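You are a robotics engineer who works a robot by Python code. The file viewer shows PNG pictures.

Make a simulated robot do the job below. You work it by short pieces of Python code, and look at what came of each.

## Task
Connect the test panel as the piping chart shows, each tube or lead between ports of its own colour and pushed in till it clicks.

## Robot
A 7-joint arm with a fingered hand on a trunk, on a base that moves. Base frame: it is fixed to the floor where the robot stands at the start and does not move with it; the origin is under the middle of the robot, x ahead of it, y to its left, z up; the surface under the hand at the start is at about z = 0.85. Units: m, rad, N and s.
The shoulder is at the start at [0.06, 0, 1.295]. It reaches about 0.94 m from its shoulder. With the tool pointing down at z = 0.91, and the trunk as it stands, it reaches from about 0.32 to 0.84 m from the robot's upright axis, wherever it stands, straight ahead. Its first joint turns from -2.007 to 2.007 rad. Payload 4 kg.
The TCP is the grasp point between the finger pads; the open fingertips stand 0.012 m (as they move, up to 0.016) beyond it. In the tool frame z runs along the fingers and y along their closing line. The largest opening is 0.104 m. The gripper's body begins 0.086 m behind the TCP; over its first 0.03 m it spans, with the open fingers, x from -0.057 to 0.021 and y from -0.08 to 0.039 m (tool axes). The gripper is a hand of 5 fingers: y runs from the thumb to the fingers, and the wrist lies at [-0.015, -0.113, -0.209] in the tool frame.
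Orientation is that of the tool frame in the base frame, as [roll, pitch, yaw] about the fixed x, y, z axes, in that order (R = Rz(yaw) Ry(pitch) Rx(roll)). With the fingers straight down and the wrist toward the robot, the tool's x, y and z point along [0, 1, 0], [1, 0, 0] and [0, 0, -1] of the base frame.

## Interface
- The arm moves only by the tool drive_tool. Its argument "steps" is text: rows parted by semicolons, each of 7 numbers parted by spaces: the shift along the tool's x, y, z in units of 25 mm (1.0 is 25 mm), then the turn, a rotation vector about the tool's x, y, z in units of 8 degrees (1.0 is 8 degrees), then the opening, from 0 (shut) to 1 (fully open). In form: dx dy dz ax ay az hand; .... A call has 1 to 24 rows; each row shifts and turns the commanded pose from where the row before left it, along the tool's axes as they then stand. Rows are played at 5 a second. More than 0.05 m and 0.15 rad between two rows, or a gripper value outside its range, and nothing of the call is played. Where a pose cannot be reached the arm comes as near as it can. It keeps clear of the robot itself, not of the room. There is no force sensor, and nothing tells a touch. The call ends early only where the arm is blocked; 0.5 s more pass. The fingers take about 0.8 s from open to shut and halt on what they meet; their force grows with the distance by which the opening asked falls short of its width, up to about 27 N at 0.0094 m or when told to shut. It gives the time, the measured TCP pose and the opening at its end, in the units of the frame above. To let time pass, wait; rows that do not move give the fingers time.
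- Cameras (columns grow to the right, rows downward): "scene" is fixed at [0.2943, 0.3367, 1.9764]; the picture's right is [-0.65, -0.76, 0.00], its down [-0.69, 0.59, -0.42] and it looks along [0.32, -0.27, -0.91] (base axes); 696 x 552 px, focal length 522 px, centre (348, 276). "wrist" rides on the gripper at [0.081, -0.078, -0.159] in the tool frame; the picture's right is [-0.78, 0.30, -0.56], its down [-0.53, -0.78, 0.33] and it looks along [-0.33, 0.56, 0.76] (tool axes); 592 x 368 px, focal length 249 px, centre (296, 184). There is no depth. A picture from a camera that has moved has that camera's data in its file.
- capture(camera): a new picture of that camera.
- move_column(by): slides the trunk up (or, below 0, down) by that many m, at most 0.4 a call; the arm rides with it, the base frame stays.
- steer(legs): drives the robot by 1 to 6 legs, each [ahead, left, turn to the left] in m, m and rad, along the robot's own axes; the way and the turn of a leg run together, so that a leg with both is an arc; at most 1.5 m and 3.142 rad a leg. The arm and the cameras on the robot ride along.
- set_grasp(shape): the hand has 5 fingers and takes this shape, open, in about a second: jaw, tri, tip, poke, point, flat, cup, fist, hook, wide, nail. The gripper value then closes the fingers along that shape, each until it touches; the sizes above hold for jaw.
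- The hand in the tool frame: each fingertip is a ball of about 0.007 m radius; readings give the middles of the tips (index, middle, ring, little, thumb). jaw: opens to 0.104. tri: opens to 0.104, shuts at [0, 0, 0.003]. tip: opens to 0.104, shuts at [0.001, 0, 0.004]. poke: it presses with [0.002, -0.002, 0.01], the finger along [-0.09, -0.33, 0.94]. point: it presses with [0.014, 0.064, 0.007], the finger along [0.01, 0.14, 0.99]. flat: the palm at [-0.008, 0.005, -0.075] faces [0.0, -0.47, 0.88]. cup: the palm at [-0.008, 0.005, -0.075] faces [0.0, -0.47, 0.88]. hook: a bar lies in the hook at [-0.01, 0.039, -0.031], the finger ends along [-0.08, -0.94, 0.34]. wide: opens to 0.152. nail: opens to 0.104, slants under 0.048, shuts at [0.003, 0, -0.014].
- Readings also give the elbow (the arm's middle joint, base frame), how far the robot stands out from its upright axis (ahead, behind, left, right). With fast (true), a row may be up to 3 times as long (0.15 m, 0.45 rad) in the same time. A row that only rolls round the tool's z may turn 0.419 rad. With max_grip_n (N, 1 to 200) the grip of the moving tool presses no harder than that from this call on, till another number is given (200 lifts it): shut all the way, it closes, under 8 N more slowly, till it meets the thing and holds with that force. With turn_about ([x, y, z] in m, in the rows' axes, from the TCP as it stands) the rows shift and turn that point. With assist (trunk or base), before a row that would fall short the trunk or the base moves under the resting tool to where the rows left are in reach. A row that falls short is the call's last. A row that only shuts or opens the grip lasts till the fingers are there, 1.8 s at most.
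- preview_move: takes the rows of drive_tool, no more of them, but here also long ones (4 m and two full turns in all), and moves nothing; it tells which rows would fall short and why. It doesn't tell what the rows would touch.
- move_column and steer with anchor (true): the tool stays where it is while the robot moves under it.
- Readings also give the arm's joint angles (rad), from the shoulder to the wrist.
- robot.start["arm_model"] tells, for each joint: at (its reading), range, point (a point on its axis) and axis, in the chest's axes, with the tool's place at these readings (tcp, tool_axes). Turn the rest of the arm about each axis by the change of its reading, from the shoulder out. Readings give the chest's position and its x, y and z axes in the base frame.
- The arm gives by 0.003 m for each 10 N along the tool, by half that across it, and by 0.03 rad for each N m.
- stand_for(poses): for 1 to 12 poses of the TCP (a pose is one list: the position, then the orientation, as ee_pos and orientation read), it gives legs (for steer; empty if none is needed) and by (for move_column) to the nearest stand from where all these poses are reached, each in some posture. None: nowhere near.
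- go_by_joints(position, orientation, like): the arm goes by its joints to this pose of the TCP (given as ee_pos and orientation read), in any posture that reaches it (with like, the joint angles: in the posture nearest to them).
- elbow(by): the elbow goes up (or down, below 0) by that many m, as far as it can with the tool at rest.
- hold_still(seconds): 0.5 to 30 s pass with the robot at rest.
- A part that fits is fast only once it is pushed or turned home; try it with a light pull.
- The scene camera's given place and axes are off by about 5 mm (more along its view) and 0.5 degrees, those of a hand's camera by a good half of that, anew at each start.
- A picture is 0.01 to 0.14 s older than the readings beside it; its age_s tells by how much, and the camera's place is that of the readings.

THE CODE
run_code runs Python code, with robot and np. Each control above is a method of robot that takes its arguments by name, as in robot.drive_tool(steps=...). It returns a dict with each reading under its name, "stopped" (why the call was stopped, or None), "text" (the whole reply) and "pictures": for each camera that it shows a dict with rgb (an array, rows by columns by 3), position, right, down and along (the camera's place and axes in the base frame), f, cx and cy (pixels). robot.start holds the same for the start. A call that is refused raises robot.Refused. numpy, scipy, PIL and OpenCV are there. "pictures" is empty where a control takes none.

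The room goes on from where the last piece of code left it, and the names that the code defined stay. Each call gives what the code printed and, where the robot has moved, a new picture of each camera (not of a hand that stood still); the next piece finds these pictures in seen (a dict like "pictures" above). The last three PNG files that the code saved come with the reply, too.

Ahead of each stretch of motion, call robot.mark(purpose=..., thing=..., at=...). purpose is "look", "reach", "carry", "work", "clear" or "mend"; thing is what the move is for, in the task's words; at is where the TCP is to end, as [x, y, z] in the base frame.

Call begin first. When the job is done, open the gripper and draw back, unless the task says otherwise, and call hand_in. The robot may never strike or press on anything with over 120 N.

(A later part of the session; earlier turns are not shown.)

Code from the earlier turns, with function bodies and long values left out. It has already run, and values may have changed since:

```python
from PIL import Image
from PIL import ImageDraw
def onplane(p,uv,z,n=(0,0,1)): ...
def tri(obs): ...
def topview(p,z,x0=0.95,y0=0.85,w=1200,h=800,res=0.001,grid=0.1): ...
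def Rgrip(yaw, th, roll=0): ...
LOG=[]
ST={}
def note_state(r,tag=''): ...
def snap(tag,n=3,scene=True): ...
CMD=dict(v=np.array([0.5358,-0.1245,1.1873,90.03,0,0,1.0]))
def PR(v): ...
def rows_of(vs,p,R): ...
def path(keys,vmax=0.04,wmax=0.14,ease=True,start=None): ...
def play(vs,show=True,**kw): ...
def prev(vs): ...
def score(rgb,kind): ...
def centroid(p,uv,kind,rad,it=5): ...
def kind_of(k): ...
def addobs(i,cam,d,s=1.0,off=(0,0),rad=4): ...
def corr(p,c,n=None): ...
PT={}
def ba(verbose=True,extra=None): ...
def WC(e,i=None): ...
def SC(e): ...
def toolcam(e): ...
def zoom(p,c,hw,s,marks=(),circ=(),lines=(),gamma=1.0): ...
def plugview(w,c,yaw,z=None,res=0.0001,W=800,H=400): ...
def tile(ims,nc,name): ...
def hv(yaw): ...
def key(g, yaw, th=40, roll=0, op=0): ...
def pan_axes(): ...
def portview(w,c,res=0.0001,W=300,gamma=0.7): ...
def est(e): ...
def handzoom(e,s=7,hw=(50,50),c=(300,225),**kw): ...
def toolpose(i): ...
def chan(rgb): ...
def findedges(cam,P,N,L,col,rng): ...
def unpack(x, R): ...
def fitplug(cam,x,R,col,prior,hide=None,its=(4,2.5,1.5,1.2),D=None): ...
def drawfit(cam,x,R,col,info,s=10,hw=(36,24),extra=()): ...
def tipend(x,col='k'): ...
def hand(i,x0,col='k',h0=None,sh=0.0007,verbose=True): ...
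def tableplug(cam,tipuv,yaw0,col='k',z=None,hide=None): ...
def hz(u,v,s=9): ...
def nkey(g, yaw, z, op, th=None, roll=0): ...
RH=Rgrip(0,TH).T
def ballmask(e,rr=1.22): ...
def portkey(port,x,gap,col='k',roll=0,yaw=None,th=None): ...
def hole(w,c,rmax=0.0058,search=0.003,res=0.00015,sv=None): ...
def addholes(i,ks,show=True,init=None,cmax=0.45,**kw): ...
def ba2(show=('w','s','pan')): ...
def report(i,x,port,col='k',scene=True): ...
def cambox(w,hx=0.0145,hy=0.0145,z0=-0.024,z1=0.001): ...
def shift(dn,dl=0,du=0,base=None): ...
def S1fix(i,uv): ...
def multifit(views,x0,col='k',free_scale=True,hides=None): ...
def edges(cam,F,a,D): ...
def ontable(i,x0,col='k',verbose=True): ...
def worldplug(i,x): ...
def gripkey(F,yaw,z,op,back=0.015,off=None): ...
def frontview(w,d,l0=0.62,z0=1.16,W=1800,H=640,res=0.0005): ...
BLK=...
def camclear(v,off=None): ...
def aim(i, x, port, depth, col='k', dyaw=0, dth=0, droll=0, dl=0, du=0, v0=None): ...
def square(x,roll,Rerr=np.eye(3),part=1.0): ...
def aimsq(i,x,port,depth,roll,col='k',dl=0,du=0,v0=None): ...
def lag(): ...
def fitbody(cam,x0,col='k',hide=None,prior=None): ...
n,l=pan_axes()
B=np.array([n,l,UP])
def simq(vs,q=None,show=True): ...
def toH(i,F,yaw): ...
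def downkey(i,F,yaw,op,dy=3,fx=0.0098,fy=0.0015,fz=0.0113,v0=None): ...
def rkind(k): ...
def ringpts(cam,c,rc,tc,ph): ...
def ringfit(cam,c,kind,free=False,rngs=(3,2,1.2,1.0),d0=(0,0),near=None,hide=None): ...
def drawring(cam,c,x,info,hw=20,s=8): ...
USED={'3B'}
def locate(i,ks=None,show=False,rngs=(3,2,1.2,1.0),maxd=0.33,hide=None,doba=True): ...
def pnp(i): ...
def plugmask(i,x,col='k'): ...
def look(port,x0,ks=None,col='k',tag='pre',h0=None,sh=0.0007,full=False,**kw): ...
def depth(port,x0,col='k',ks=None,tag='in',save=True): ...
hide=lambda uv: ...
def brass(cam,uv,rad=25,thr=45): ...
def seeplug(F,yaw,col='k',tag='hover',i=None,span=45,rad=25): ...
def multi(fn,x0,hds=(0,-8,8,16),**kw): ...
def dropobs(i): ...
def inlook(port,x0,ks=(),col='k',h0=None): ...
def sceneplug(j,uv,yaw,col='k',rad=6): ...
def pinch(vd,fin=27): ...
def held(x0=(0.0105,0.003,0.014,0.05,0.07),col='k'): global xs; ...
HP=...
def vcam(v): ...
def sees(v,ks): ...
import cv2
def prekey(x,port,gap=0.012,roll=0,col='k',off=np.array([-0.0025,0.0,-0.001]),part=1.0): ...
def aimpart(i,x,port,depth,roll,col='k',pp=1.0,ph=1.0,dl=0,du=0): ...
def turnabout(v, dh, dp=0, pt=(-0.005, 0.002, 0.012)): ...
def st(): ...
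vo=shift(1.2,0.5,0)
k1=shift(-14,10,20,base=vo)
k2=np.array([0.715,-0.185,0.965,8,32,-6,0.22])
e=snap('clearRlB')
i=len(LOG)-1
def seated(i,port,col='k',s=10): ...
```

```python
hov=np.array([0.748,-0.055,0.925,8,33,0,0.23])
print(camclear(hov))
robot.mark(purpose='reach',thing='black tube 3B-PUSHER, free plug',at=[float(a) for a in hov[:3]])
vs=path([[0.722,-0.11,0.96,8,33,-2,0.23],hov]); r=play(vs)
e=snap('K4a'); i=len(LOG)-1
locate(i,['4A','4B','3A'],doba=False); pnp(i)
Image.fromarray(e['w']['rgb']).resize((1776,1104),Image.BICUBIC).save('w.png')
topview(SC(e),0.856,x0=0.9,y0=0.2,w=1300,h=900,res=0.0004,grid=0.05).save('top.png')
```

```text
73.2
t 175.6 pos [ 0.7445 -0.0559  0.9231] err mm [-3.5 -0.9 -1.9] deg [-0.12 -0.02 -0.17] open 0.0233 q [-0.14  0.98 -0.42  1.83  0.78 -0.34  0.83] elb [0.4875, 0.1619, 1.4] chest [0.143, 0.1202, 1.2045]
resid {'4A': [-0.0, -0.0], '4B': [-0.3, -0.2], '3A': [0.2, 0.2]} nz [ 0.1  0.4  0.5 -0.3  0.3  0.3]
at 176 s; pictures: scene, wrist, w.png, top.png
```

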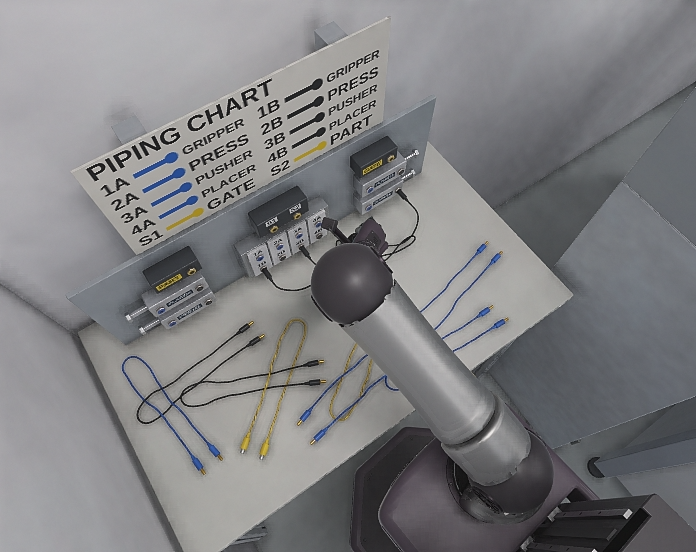

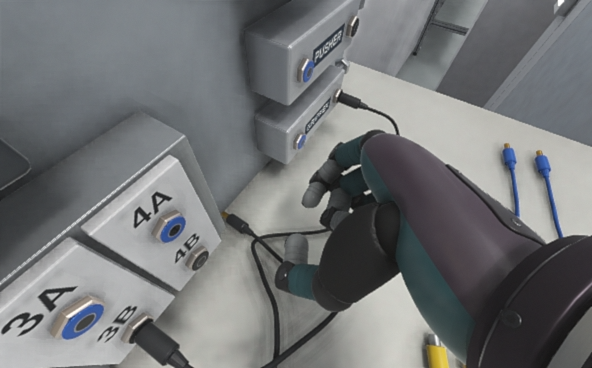

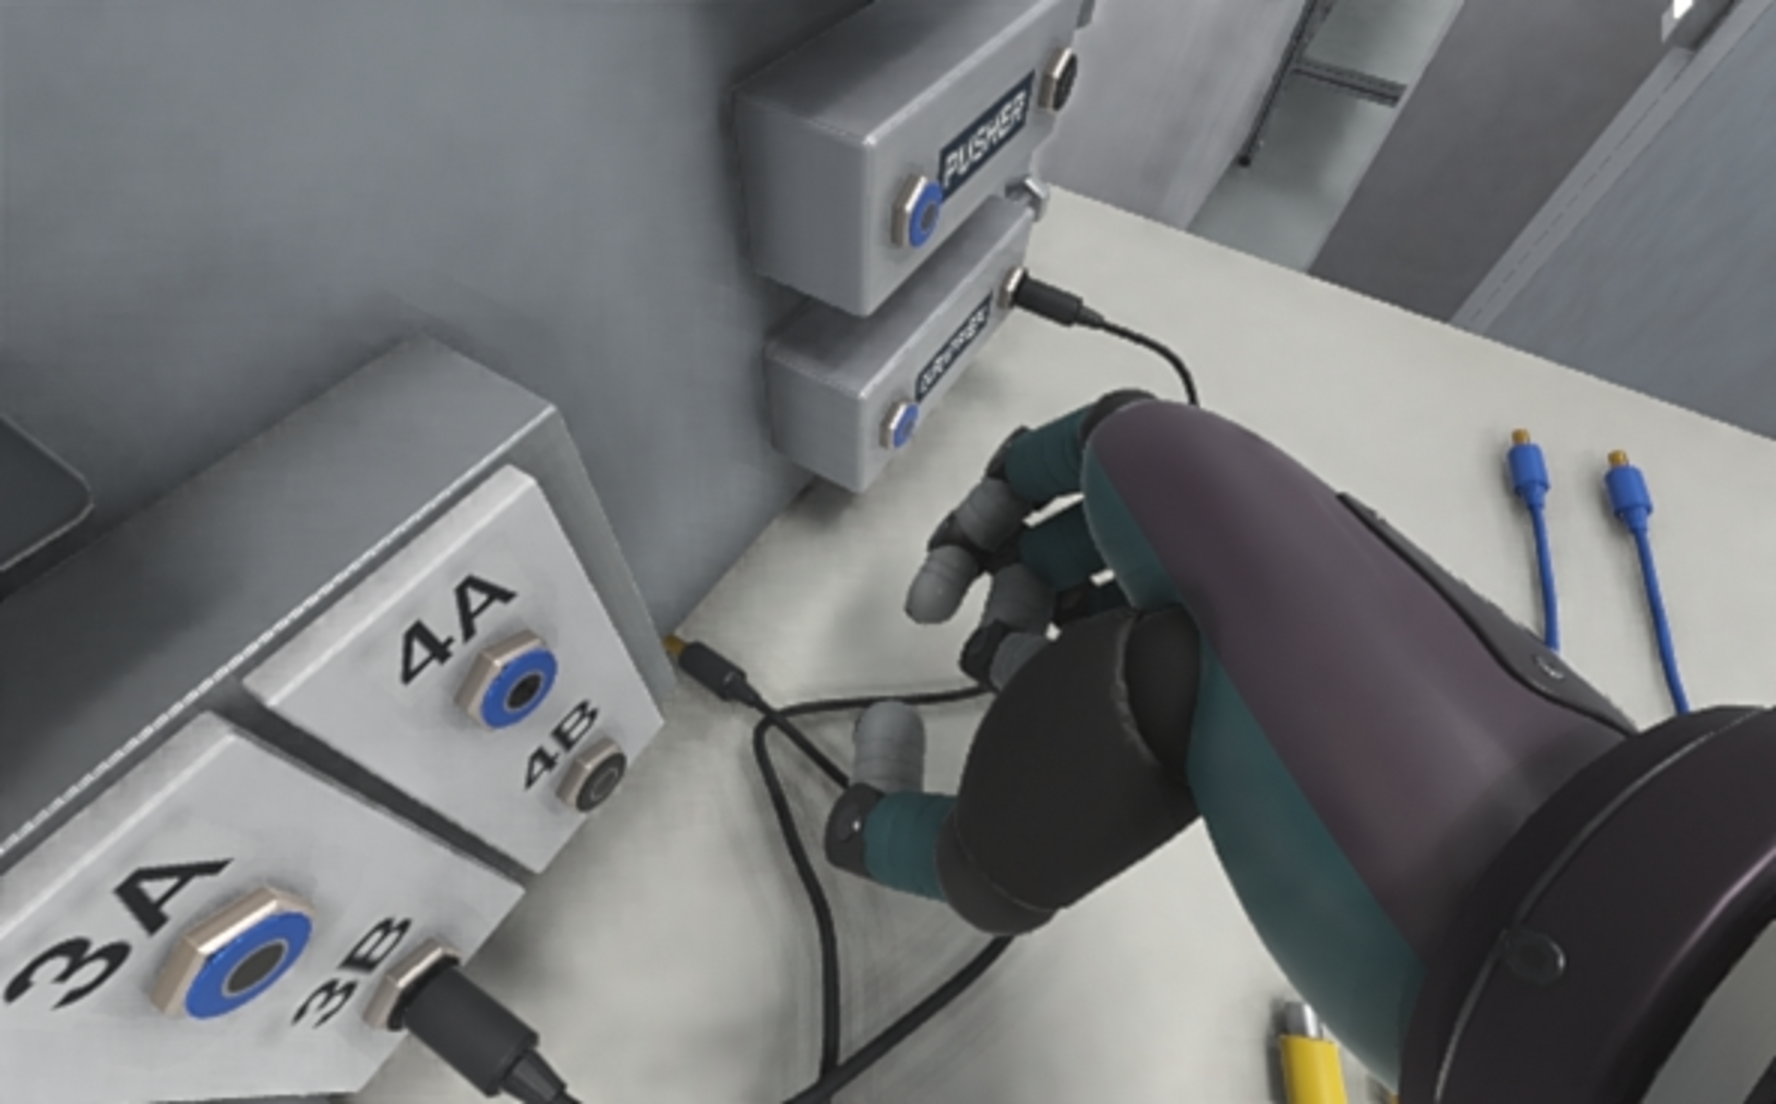

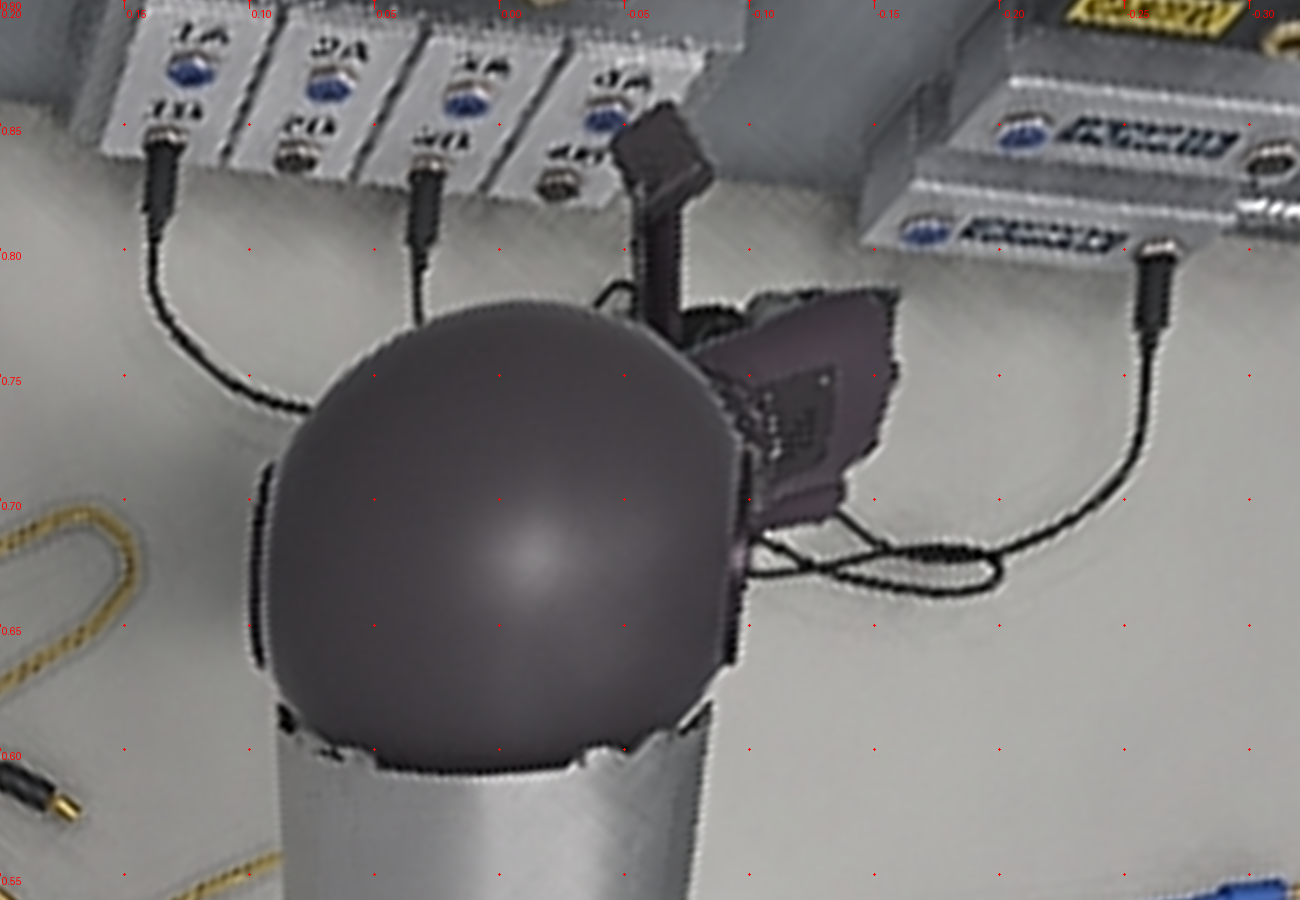

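```python
w=WC(LOG[i],i); s=SC(LOG[i-1]); w0=WC(LOG[i-1],i-1)
im1=zoom(w,(262,245),(50,40),9,gamma=0.55); im2=zoom(s,(340,247),(28,24),15,gamma=0.7); im3=zoom(w0,(200,330),(110,38),4,gamma=0.55)
print(im1.info['o'],im2.info['o'],im3.info['o']); tile([im1,im2,im3],2,'z.png')
```

```text
(212, 205, 9) (312, 223, 15) (90, 292, 4)
at 176 s; pictures: z.png
```

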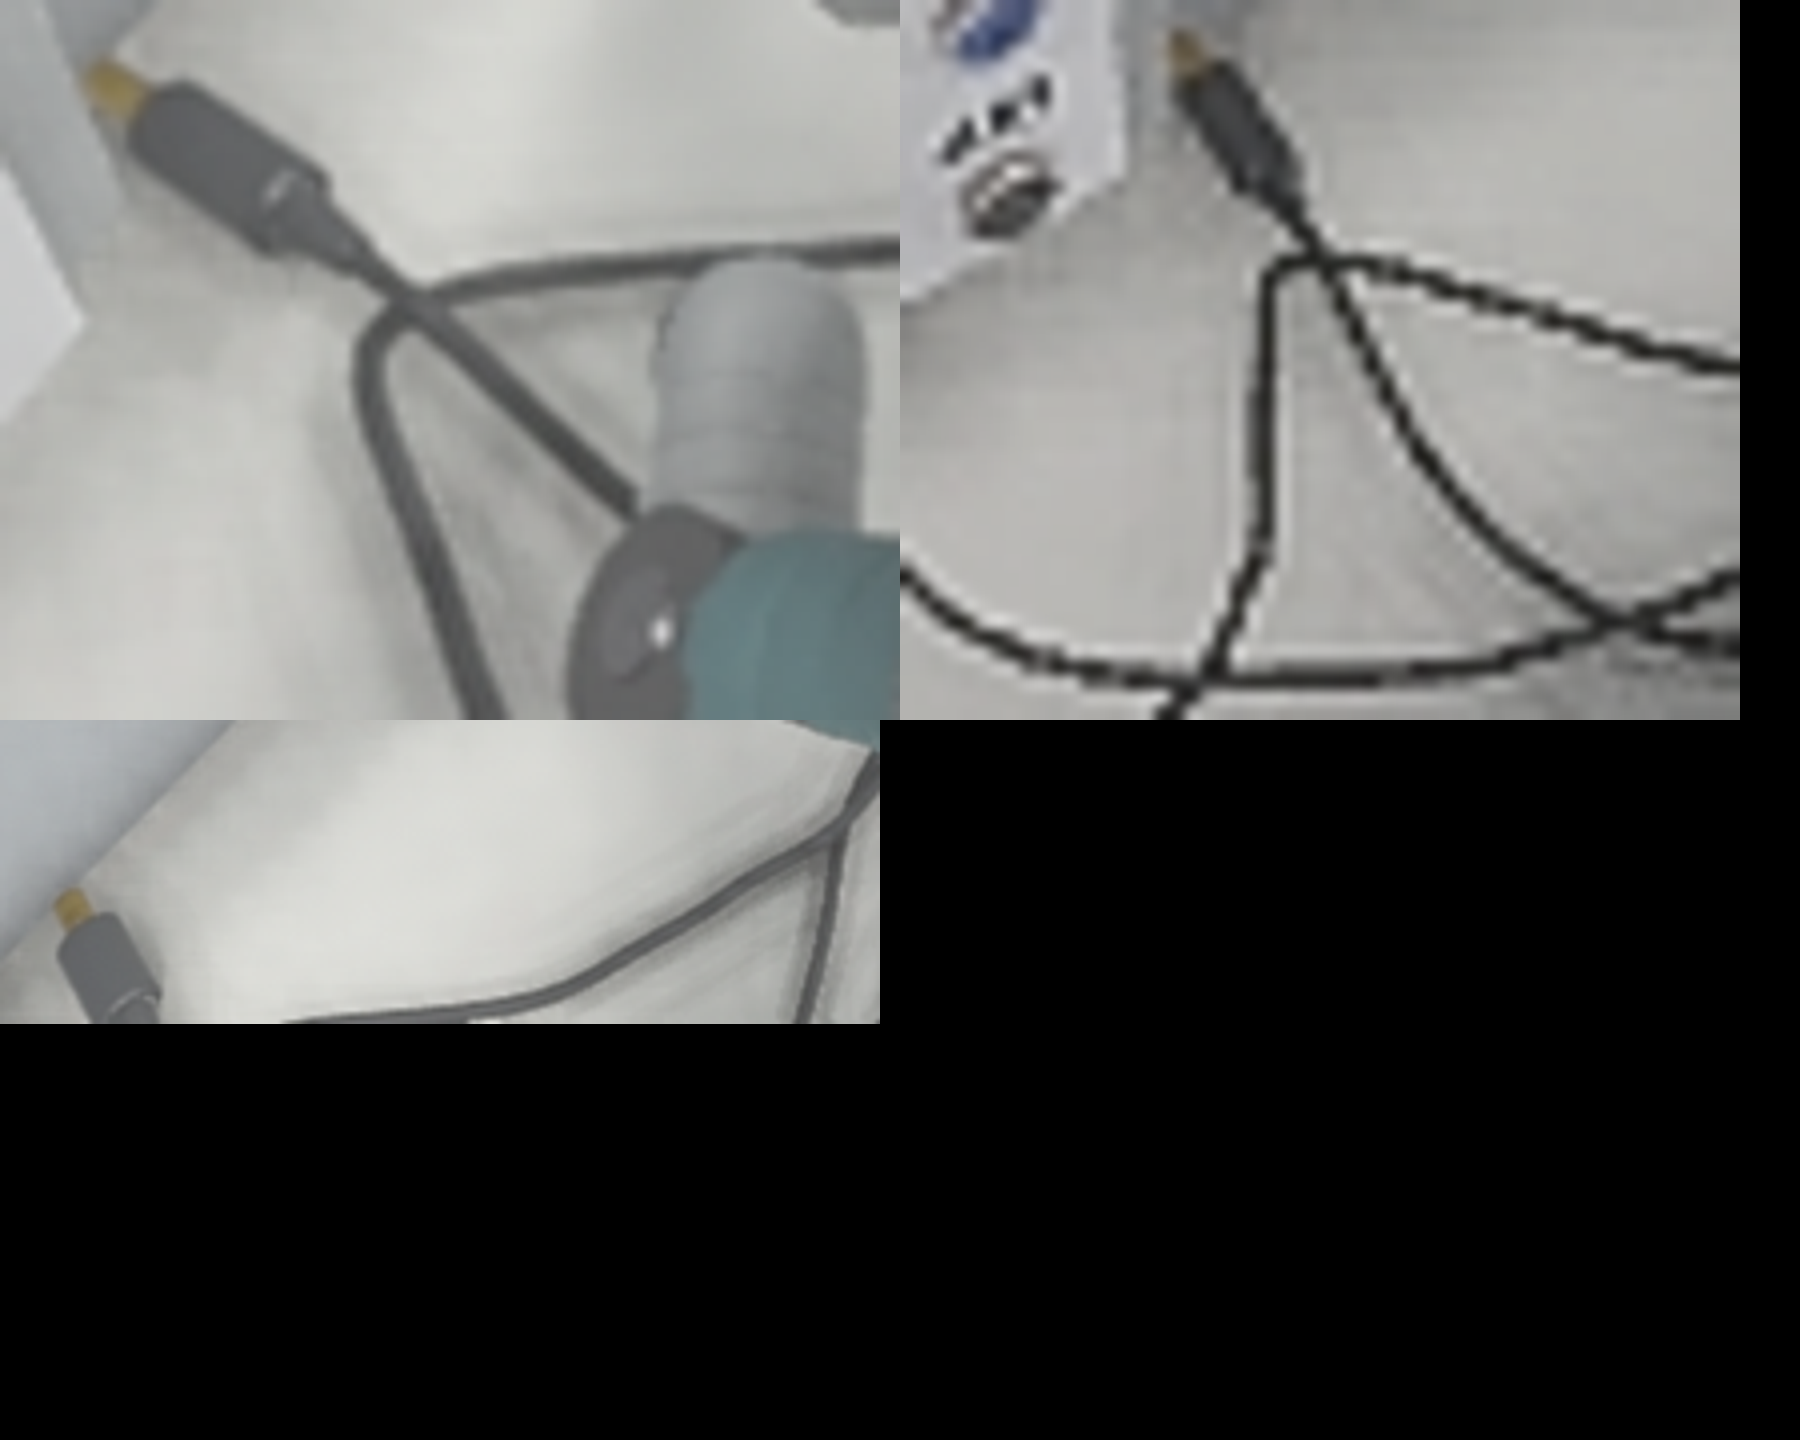

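```python
W1=lambda u,v:np.array([212+u/9,205+v/9]); S1=lambda u,v:np.array([312+(u-900)/15,223+v/15]); W0=lambda u,v:np.array([90+u/4,292+(v-720)/4])
for nm,o in [('tip',[(w,W1(115,88)),(s,S1(1185,48)),(w0,W0(72,905))]),('rear',[(w,W1(292,212)),(s,S1(1270,180)),(w0,W0(132,1012))]),('cone end',[(w,W1(360,258)),(s,S1(1297,218))]),('cross',[(w,W1(415,303)),(s,S1(1327,265))])]:
    X,rs=tri(o); print(nm,X.round(4),(B@X).round(4),np.round(rs,2))
sc=np.array([(1300,222),(1327,265),(1355,330),(1385,390),(1440,480),(1510,550),(1620,625)],float); tt=np.linspace(0,6,200); SCV=np.c_[np.interp(tt,range(7),sc[:,0]),np.interp(tt,range(7),sc[:,1])]
for uv in [(440,325),(500,385),(560,440),(630,505)]:
    R_=[tri([(w,W1(*uv)),(s,S1(*q))]) for q in SCV]; er=np.array([np.abs(r_[1]).max() for r_ in R_]); ok=np.where(er<max(0.35,er.min()+0.1))[0]
    print(uv,(B@R_[np.argmin(er)][0]).round(4),er.min().round(2),'range',(B@R_[ok[0]][0]).round(3),(B@R_[ok[-1]][0]).round(3))
# valve block corners
print('blk',(B@onplane(w,(662/3,720/3),0.7955,n)).round(3),(B@onplane(w,(527/3,478/3),0.7955,n)).round(3),(B@onplane(w,(553/3,408/3),0.8075,n)).round(3),(B@onplane(w,(675/3,695/3),0.8075,n)).round(3))
print('panel foot',(B@onplane(w,(720/3,572/3),0.85)).round(4),(B@onplane(w,(800/3,492/3),0.85)).round(4))
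```

```text
tip [ 0.8301 -0.0641  0.8531] [0.8322 0.0256 0.8531] [[-0.  -0.5]
 [-0.1  0.1]
 [ 0.2  0.2]]
rear [ 0.7995 -0.0566  0.8603] [0.801  0.0298 0.8603] [[ 0.3  0.4]
 [-0.2 -0.3]
 [ 0.7  0.1]]
cone end [ 0.7911 -0.056   0.8581] [0.7925 0.0295 0.8581] [[-0.   0.1]
 [ 0.  -0. ]]
cross [ 0.7857 -0.0575  0.8478] [0.7873 0.0274 0.8478] [[ 0.  -0.1]
 [-0.   0. ]]
(440, 325) [0.7806 0.0308 0.8573] 0.0 range [0.764 0.047 0.916] [ 0.912 -0.099  0.402]
(500, 385) [0.7693 0.0348 0.8645] 0.0 range [0.764 0.041 0.887] [ 0.828 -0.031  0.628]
(560, 440) [0.7579 0.0398 0.8773] 0.0 range [0.753 0.046 0.901] [0.788 0.    0.732]
(630, 505) [0.7463 0.0448 0.8902] 0.1 range [0.743 0.05  0.91 ] [0.761 0.022 0.805]
blk [0.796 0.06  0.902] [0.796 0.061 1.003] [0.808 0.045 0.999] [0.808 0.047 0.879]
panel foot [ 0.839  -0.0083  0.85  ] [ 0.8361 -0.0579  0.85  ]
at 176 s; pictures: none, as the robot has not moved
```

```python
BLK[-1]=(0.834,-0.26,0.6,0.85,1.38)
def keyat(c,yaw,lean,roll,op,off,pt=np.array([-0.005,0.0012,0.0135])):
    R=Rgrip(yaw,lean,roll); return np.array([*(np.array(c)-R@RH@pt-off),yaw,lean,roll,op])
off=toolpose(i)[0]-CMD['v'][:3]; print(off)
c=B.T@np.array([0.8055,0.029,0.8595])
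vd=keyat(c,1,38,0,0.2,off); print(vd.round(4),camclear(vd))
k1=shift(-25,0,45,base=vd); k2=shift(-4,0,17,base=vd)
r=play(path([k1,k2],vmax=0.025))
e=snap('K4a2'); i=len(LOG)-1
w=WC(e,i); zoom(w,(290,225),(60,45),9,gamma=0.6,marks=[c]).save('z.png')
```

```text
[-0.0037  0.0002 -0.0007]
[ 0.8145 -0.0592  0.8475  1.     38.      0.      0.2   ] 12.3
t 177.0 pos [ 0.8086 -0.0586  0.8636] err mm [-1.9  0.2 -0.9] deg [-0.16 -0.1   0.13] open 0.0226 q [-0.23  1.28 -0.51  1.53  1.12 -0.29  0.81] elb [0.5259, 0.1971, 1.3098] chest [0.1433, 0.1203, 1.2049]
at 177 s; pictures: scene, wrist, z.png
```

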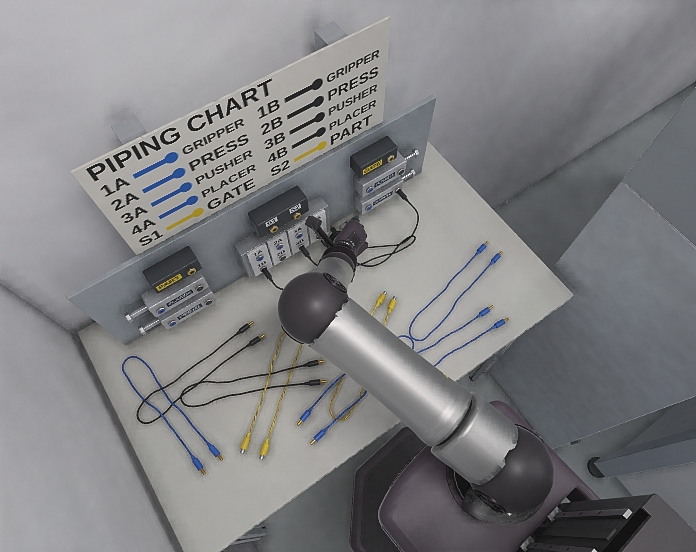

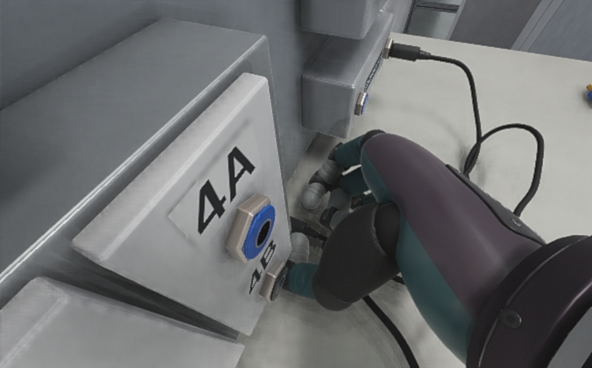

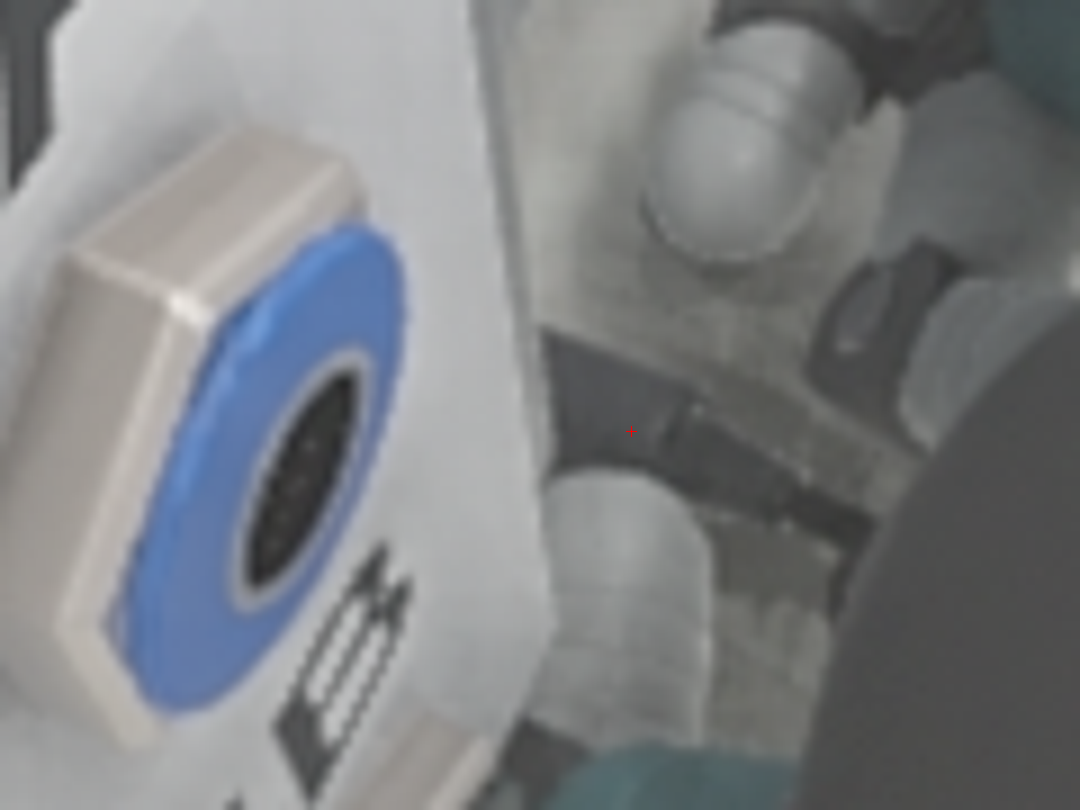

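```python
X=onplane(w,(230+668/9,180+447/9),0.858); X2=onplane(w,(230+800/9,180+500/9),0.859); print(B@X,B@X2,np.degrees(np.arctan2(*(X-X2)[[1,0]])))
off=toolpose(i)[0]-CMD['v'][:3]; print(off)
c=X+hv(-13)*0.0065; c[2]=0.8585
vd=keyat(c,1,38,0,0.2,off); print(vd.round(4),B@c,camclear(vd,off))
k=vd.copy(); k[2]+=0.007
r=play([k,vd]); print(lag(),(np.array(r['fingertips'])[[0,4]]@ST['R'].T+ST['p']).round(4))
```

```text
[0.8024 0.0284 0.858 ] [0.7903 0.0289 0.859 ] -8.355367599197859
[-0.0041  0.0017 -0.0009]
[ 0.8181 -0.0624  0.8467  1.     38.      0.      0.2   ] [0.8089 0.0277 0.8585] 9.8
t 178.0 pos [ 0.8138 -0.0651  0.849 ] err mm [-4.3 -2.7  2.3] deg [-0.36  0.69 -0.01] open 0.0216 q [-0.23  1.33 -0.55  1.48  1.2  -0.26  0.75] elb [0.5297, 0.2003, 1.2881] chest [0.1412, 0.1212, 1.2056]
[-3.9 -3.2  2.3] [[ 0.8077 -0.0829  0.8605]
 [ 0.8062 -0.0468  0.8622]]
at 178 s; pictures: scene, wrist
```

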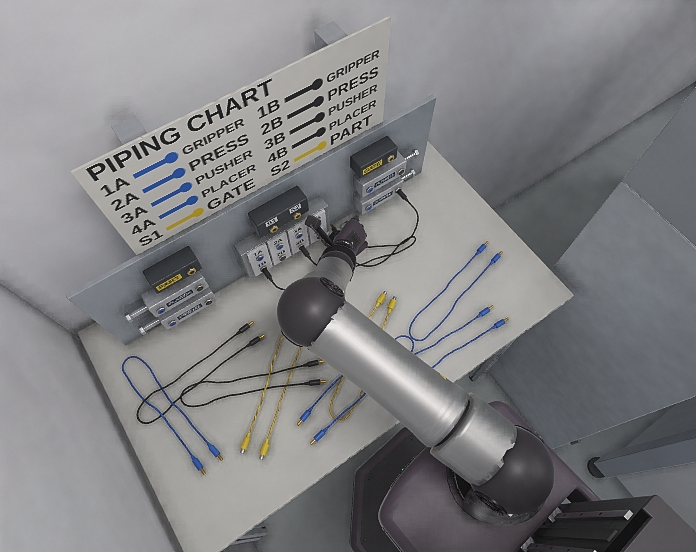

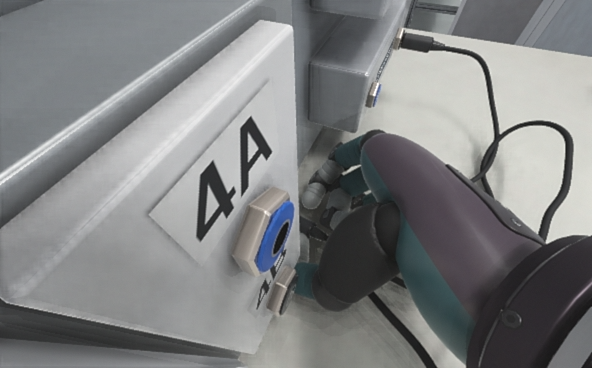

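```python
v=CMD['v'].copy(); v[6]=0; play([v],max_grip_n=5,show=False); st()
k1=shift(-4,0,8); k2=shift(-18,-1,16); k3=shift(-42,-4,24)
robot.mark(purpose='carry',thing='black tube from 3B to PUSHER',at=[float(a) for a in PT['RuB']-0.03*n])
r=play([v,k1,k2,k3],max_grip_n=20)
i,x=held((0.012,0.002,0.011,-0.05,-0.2))
```

```text
lag [-3.2 -3.9  2. ] pos [816.9  22.2 848.7] tips [[-4.7, -11.2, 13.6], [-5.8, 12.7, 15.0]] op 0.0096
t 180.9 pos [ 0.773  -0.0598  0.8689] err mm [-2.9  2.  -1.8] deg [-0.12  0.01 -0.  ] open 0.0056 q [-0.18  1.2  -0.43  1.66  0.94 -0.39  0.92] elb [0.5193, 0.1796, 1.3316] chest [0.1416, 0.1204, 1.2049]
fit [ 9.1 -0.2  1.7] [ -1.3 -17.8] {'end': (5, -0.02), 'body': (7, -0.09), 'front': (6, 0.06), 'tip': (16, 0.01), 'rim': (5, -0.02), 'rear': (6, 0.02)}
tips [[-3.5, -9.7, 13.2], [-4.8, 12.4, 14.5]] op 0.0056
at 181 s; pictures: scene, wrist, fit.png
```

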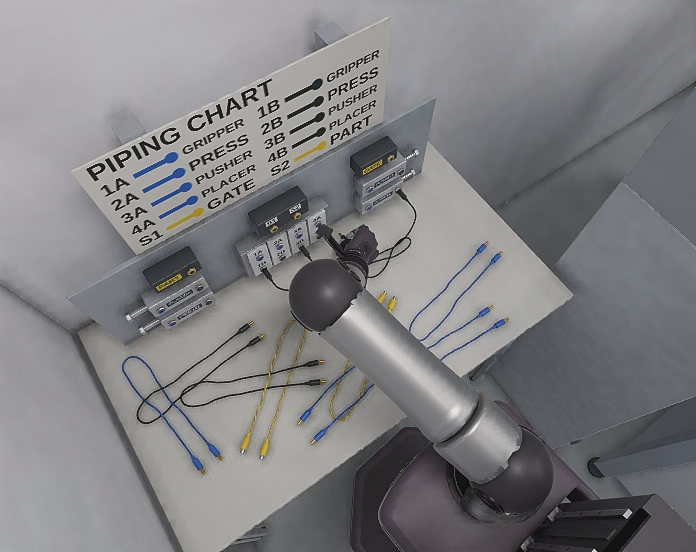

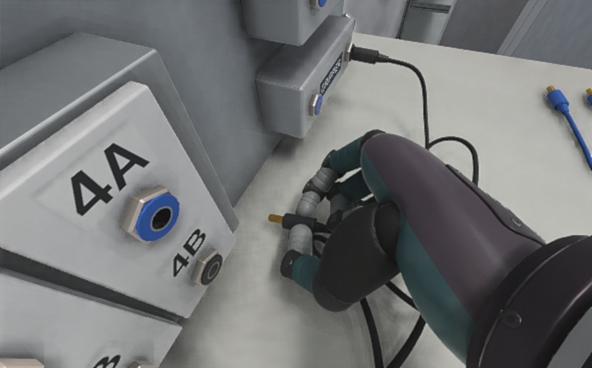

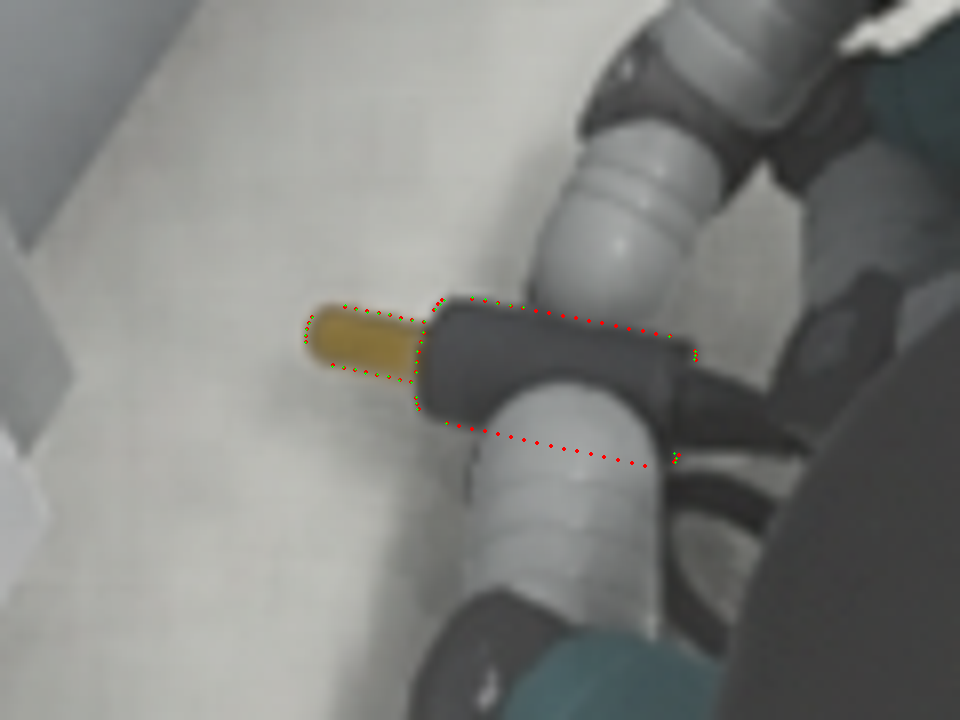

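```python
w=WC(LOG[i],i); im=topview(w,0.852,x0=0.85,y0=0.08,w=1100,h=900,res=0.00028,grid=0.05); d=ImageDraw.Draw(im)
p,R=toolpose(i)
for t in LOG[i]['tips']:
    X=p+R@t; u,v_=(0.08-X[1])/0.00028,(0.85-X[0])/0.00028; d.ellipse([u-25,v_-25,u+25,v_+25],outline='lime')
im.save('top.png')
```

```text
at 181 s; pictures: top.png
```

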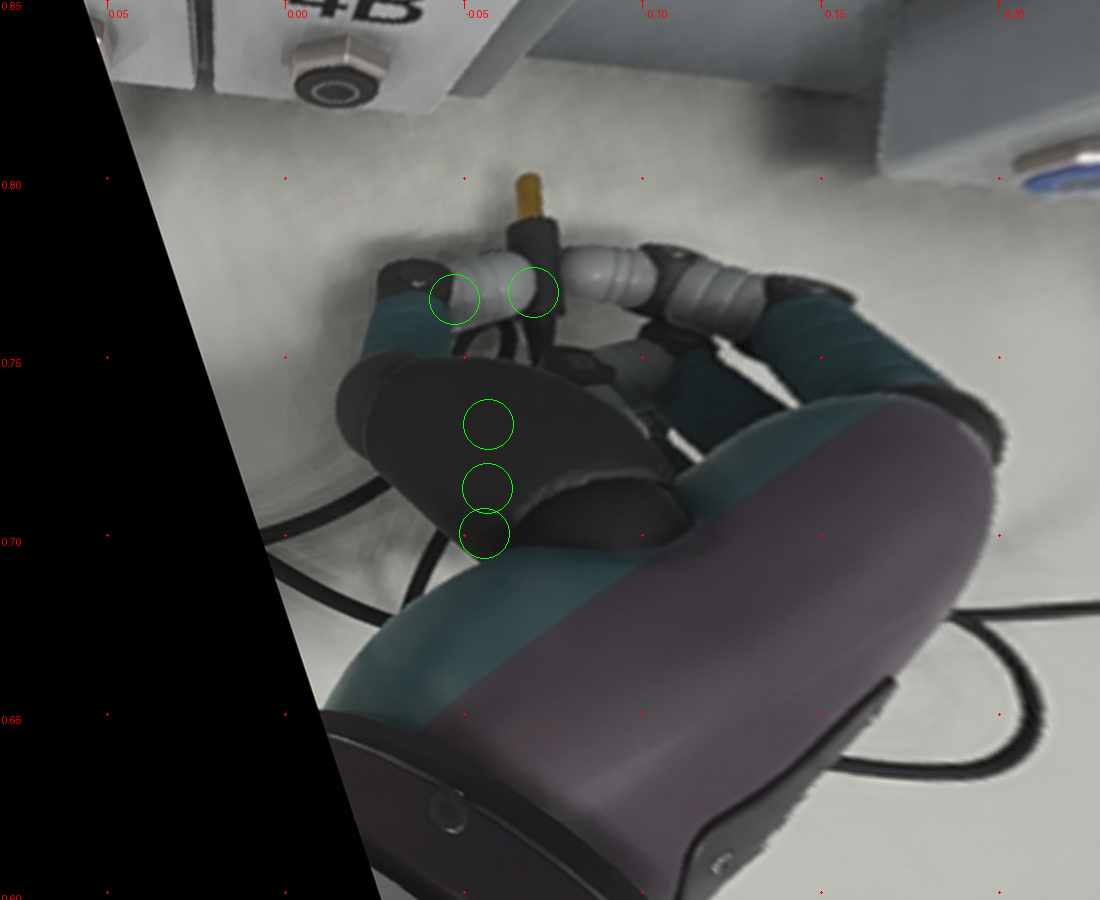

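```python
vd=np.array([0.781,-0.079,0.8445,0,30,0,0]); print(camclear(vd))
robot.mark(purpose='mend',thing='black tube for PUSHER: deeper grip',at=[float(a) for a in vd[:3]])
k1=vd.copy(); k1[2]=0.866; k1[4]=32; k2=vd.copy(); k2[2]=0.858; k3=vd.copy(); k3[2]=0.851
r=play([(CMD['v']+k1)/2,k1,k2,k3,vd],max_grip_n=4); st()
i,x=held((0.009,0.002,0.010,0,0))
```

```text
19.6
t 182.7 pos [ 0.7786 -0.0793  0.8439] err mm [-2.4 -0.3 -0.6] deg [-0.18 -0.02 -0.22] open 0.0062 q [-0.37  1.4  -0.78  1.54  1.39 -0.    0.68] elb [0.5222, 0.2433, 1.2625] chest [0.1402, 0.1207, 1.2042]
lag [-2.4 -0.6 -0.6] pos [782.6   5.  843.9] tips [[-2.7, -9.8, 13.3], [-5.6, 13.8, 15.0]] op 0.0062
fit [ 9.9  2.  10.1] [-0.9 -0.3] {'end': (5, 0.05), 'body': (8, -0.01), 'front': (5, -0.01), 'tip': (15, -0.03), 'rim': (5, 0.06), 'rear': (2, 0.07)}
tips [[-2.7, -9.8, 13.3], [-5.6, 13.8, 15.0]] op 0.0062
at 183 s; pictures: scene, wrist, fit.png
```

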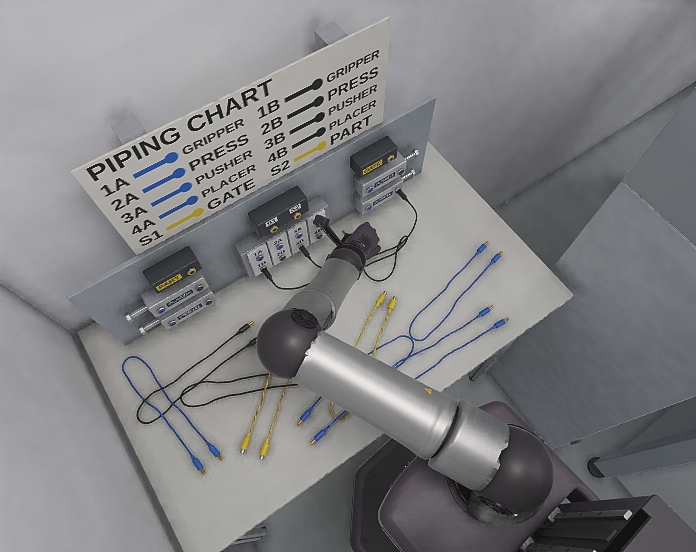

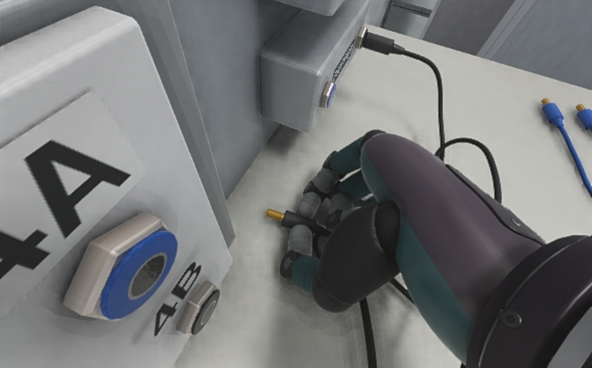

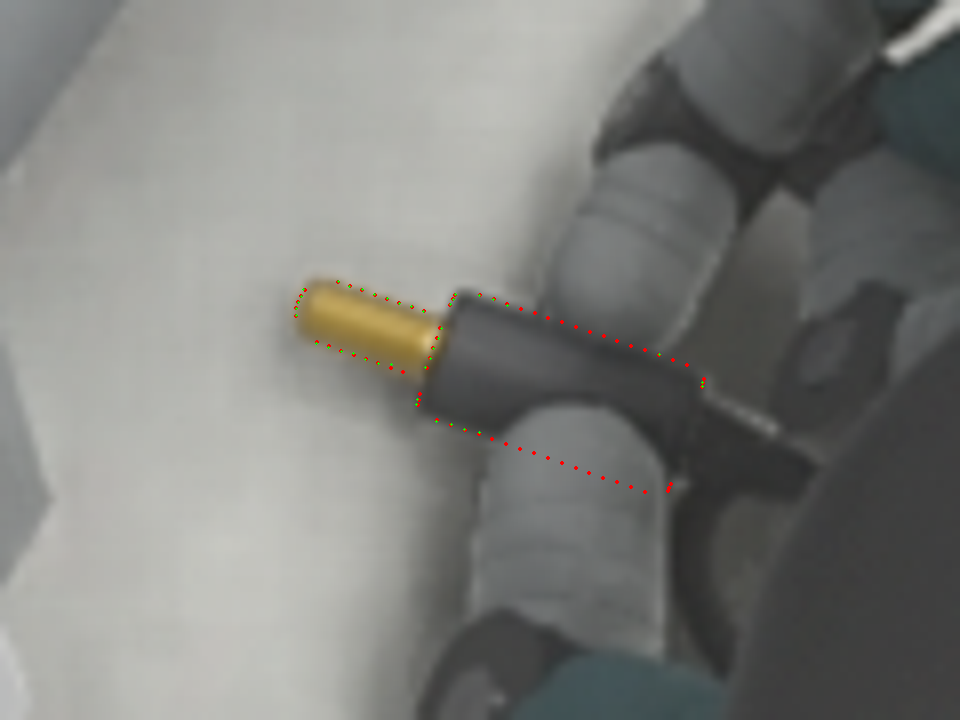

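```python
robot.mark(purpose='carry',thing='black tube from 3B to PUSHER',at=[float(a) for a in PT['RuB']-0.03*n])
v=CMD['v'].copy(); k1=shift(-1,0,8); k2=shift(-4,0,17)
m=np.array([0.745,-0.10,0.925,2,31,0,0])
r=play([v,k1,k2]+path([m],start=k2,vmax=0.025,ease=False),max_grip_n=22)
i,x=held(x)
s=SC(LOG[i]); zoom(s,(370,255),(80,60),7,gamma=0.8).save('z.png')
```

```text
t 184.5 pos [ 0.7426 -0.0999  0.9231] err mm [-2.4  0.1 -1.9] deg [ 0.07  0.29 -0.12] open 0.0043 q [-0.14  1.02 -0.52  1.76  0.98 -0.22  0.69] elb [0.4949, 0.1648, 1.3854] chest [0.1413, 0.1201, 1.2041]
fit [10.2  2.7 10.9] [1.3 1.3] {'end': (5, 0.03), 'body': (9, 0.04), 'front': (6, -0.02), 'tip': (16, 0.05), 'rim': (5, 0.0), 'rear': (3, -0.04)}
tips [[-3.6, -8.8, 13.0], [-6.1, 11.9, 14.0]] op 0.0043
at 184 s; pictures: scene, wrist, fit.png, z.png
```

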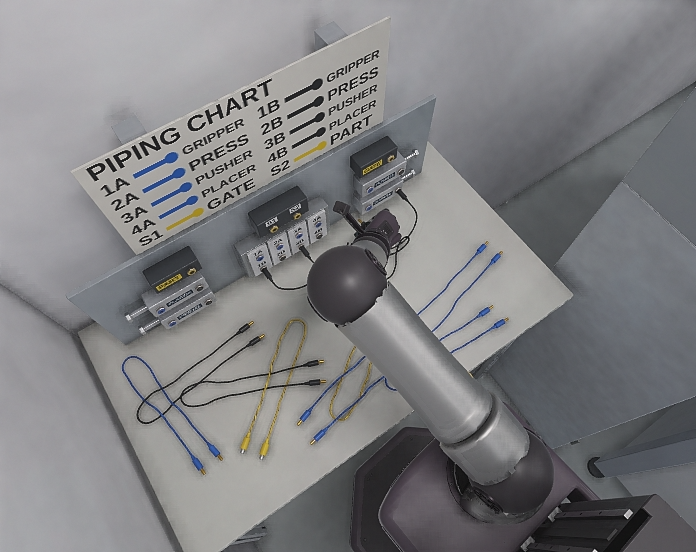

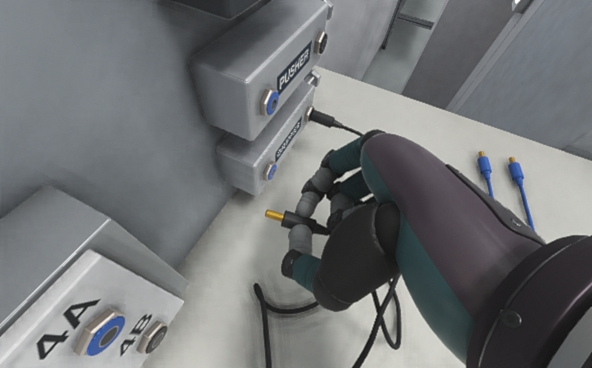

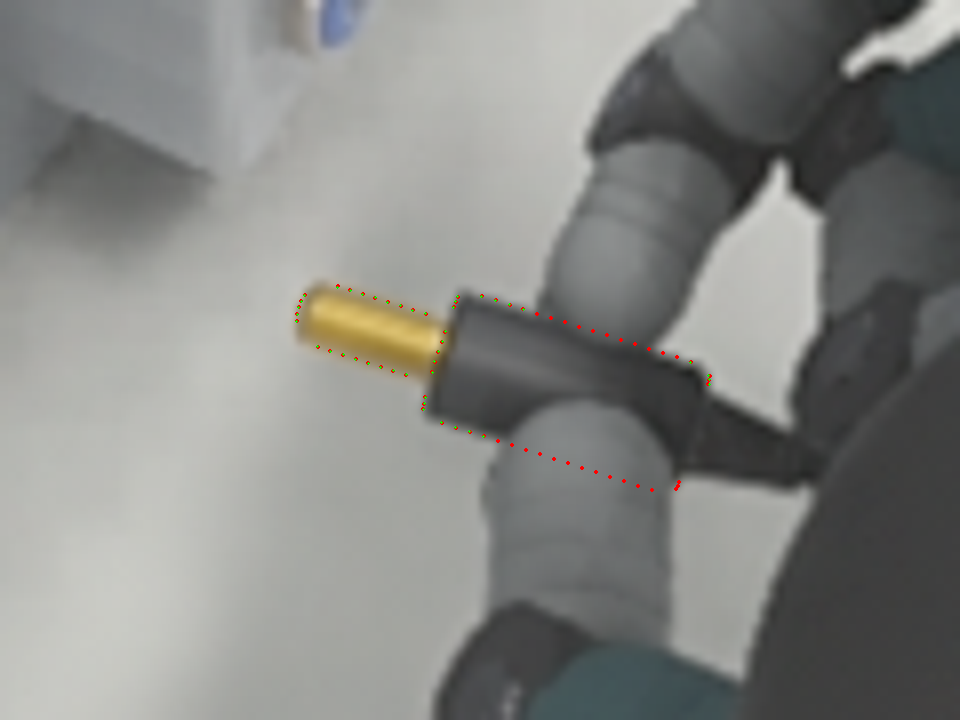

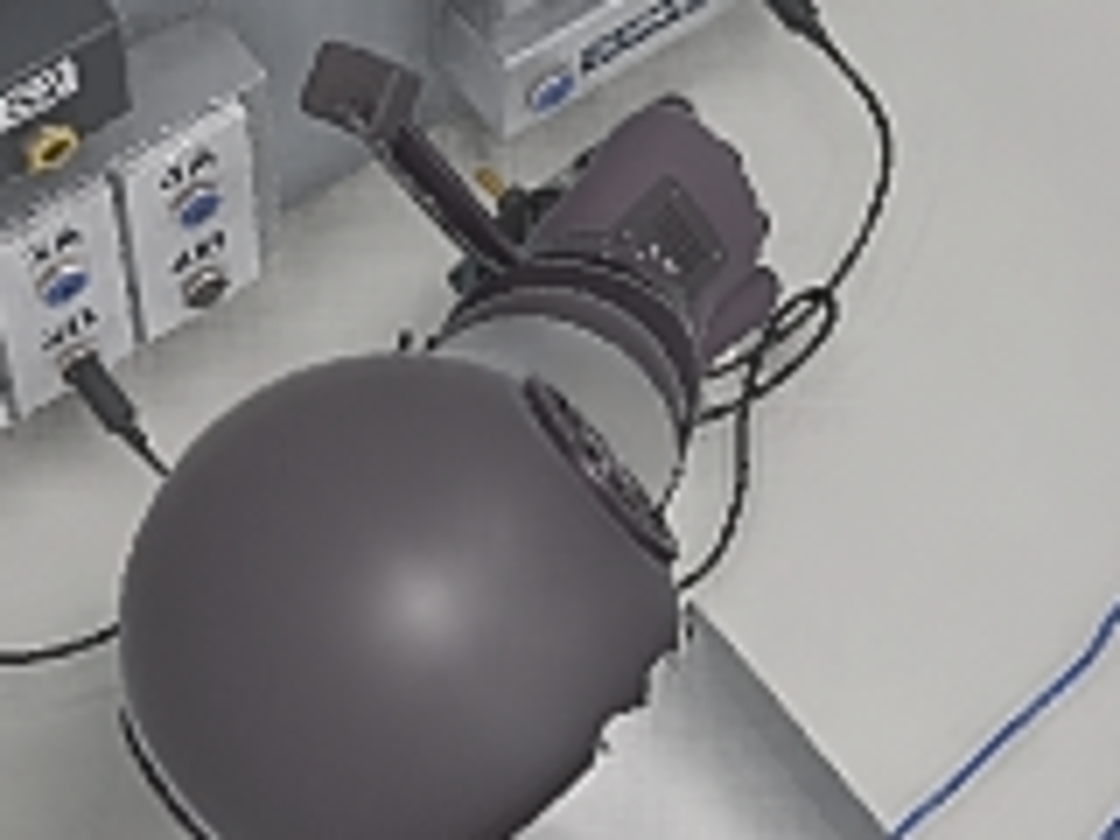

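```python
xx=x.copy(); xx[4]+=0.04
pk=prekey(xx,'RuB',gap=0.010,roll=0); print(pk.round(4),camclear(pk),camclear(shift(28,base=pk)))
k1=shift(-25,30,-8,base=pk); k1[3]+=5
vs=path([k1,pk],vmax=0.035); prev(vs); r=play(vs)
i,x,d=look('RuB',x,['RuA','RuB','GATE','RlA'],sh=0.0012)
```

```text
[ 0.7375 -0.2297  0.9803 -7.4604 26.4043  0.      0.    ] 59.8 31.8
6 rows: every row is in reach
fingertips at the last pose, as now bent (base frame): [[0.732, -0.239, 0.992], [0.702, -0.223, 1.028], [0.684, -0.219, 1.026], [0.672, -0.217, 1.026], [0.732, -0.217, 0.993]]
t 186.2 pos [ 0.7347 -0.2304  0.9783] err mm [-2.8 -0.7 -2. ] deg [ 0.15  0.14 -0.21] open 0.0043 q [-0.15  1.16 -0.96  1.56  1.    0.25  0.79] elb [0.5191, 0.1653, 1.3426] chest [0.1416, 0.12, 1.2041]
in hand [10.2  2.6 10.8] [1.5 3.3] {'end': (5, -0.02), 'body': (9, 0.03), 'front': (6, 0.02), 'tip': (16, -0.01), 'rim': (5, -0.01), 'rear': (3, -0.02)} tips [[-3.6, -8.8, 13.0], [-6.1, 11.9, 14.0]]
resid {'RuA': [0.5, 0.2], 'RuB': [-0.5, -0.3]} nz [ 1.4  0.2 -0.2 -0.2  0.1  1.1]
tip end - hole (in, left, up) mm [-12.5  -0.9  -1.6]  heading/pitch deg [ 0.1 -0.6]
lag [-2.8 -1.  -2. ]
at 186 s; pictures: scene, wrist, fit.png
```

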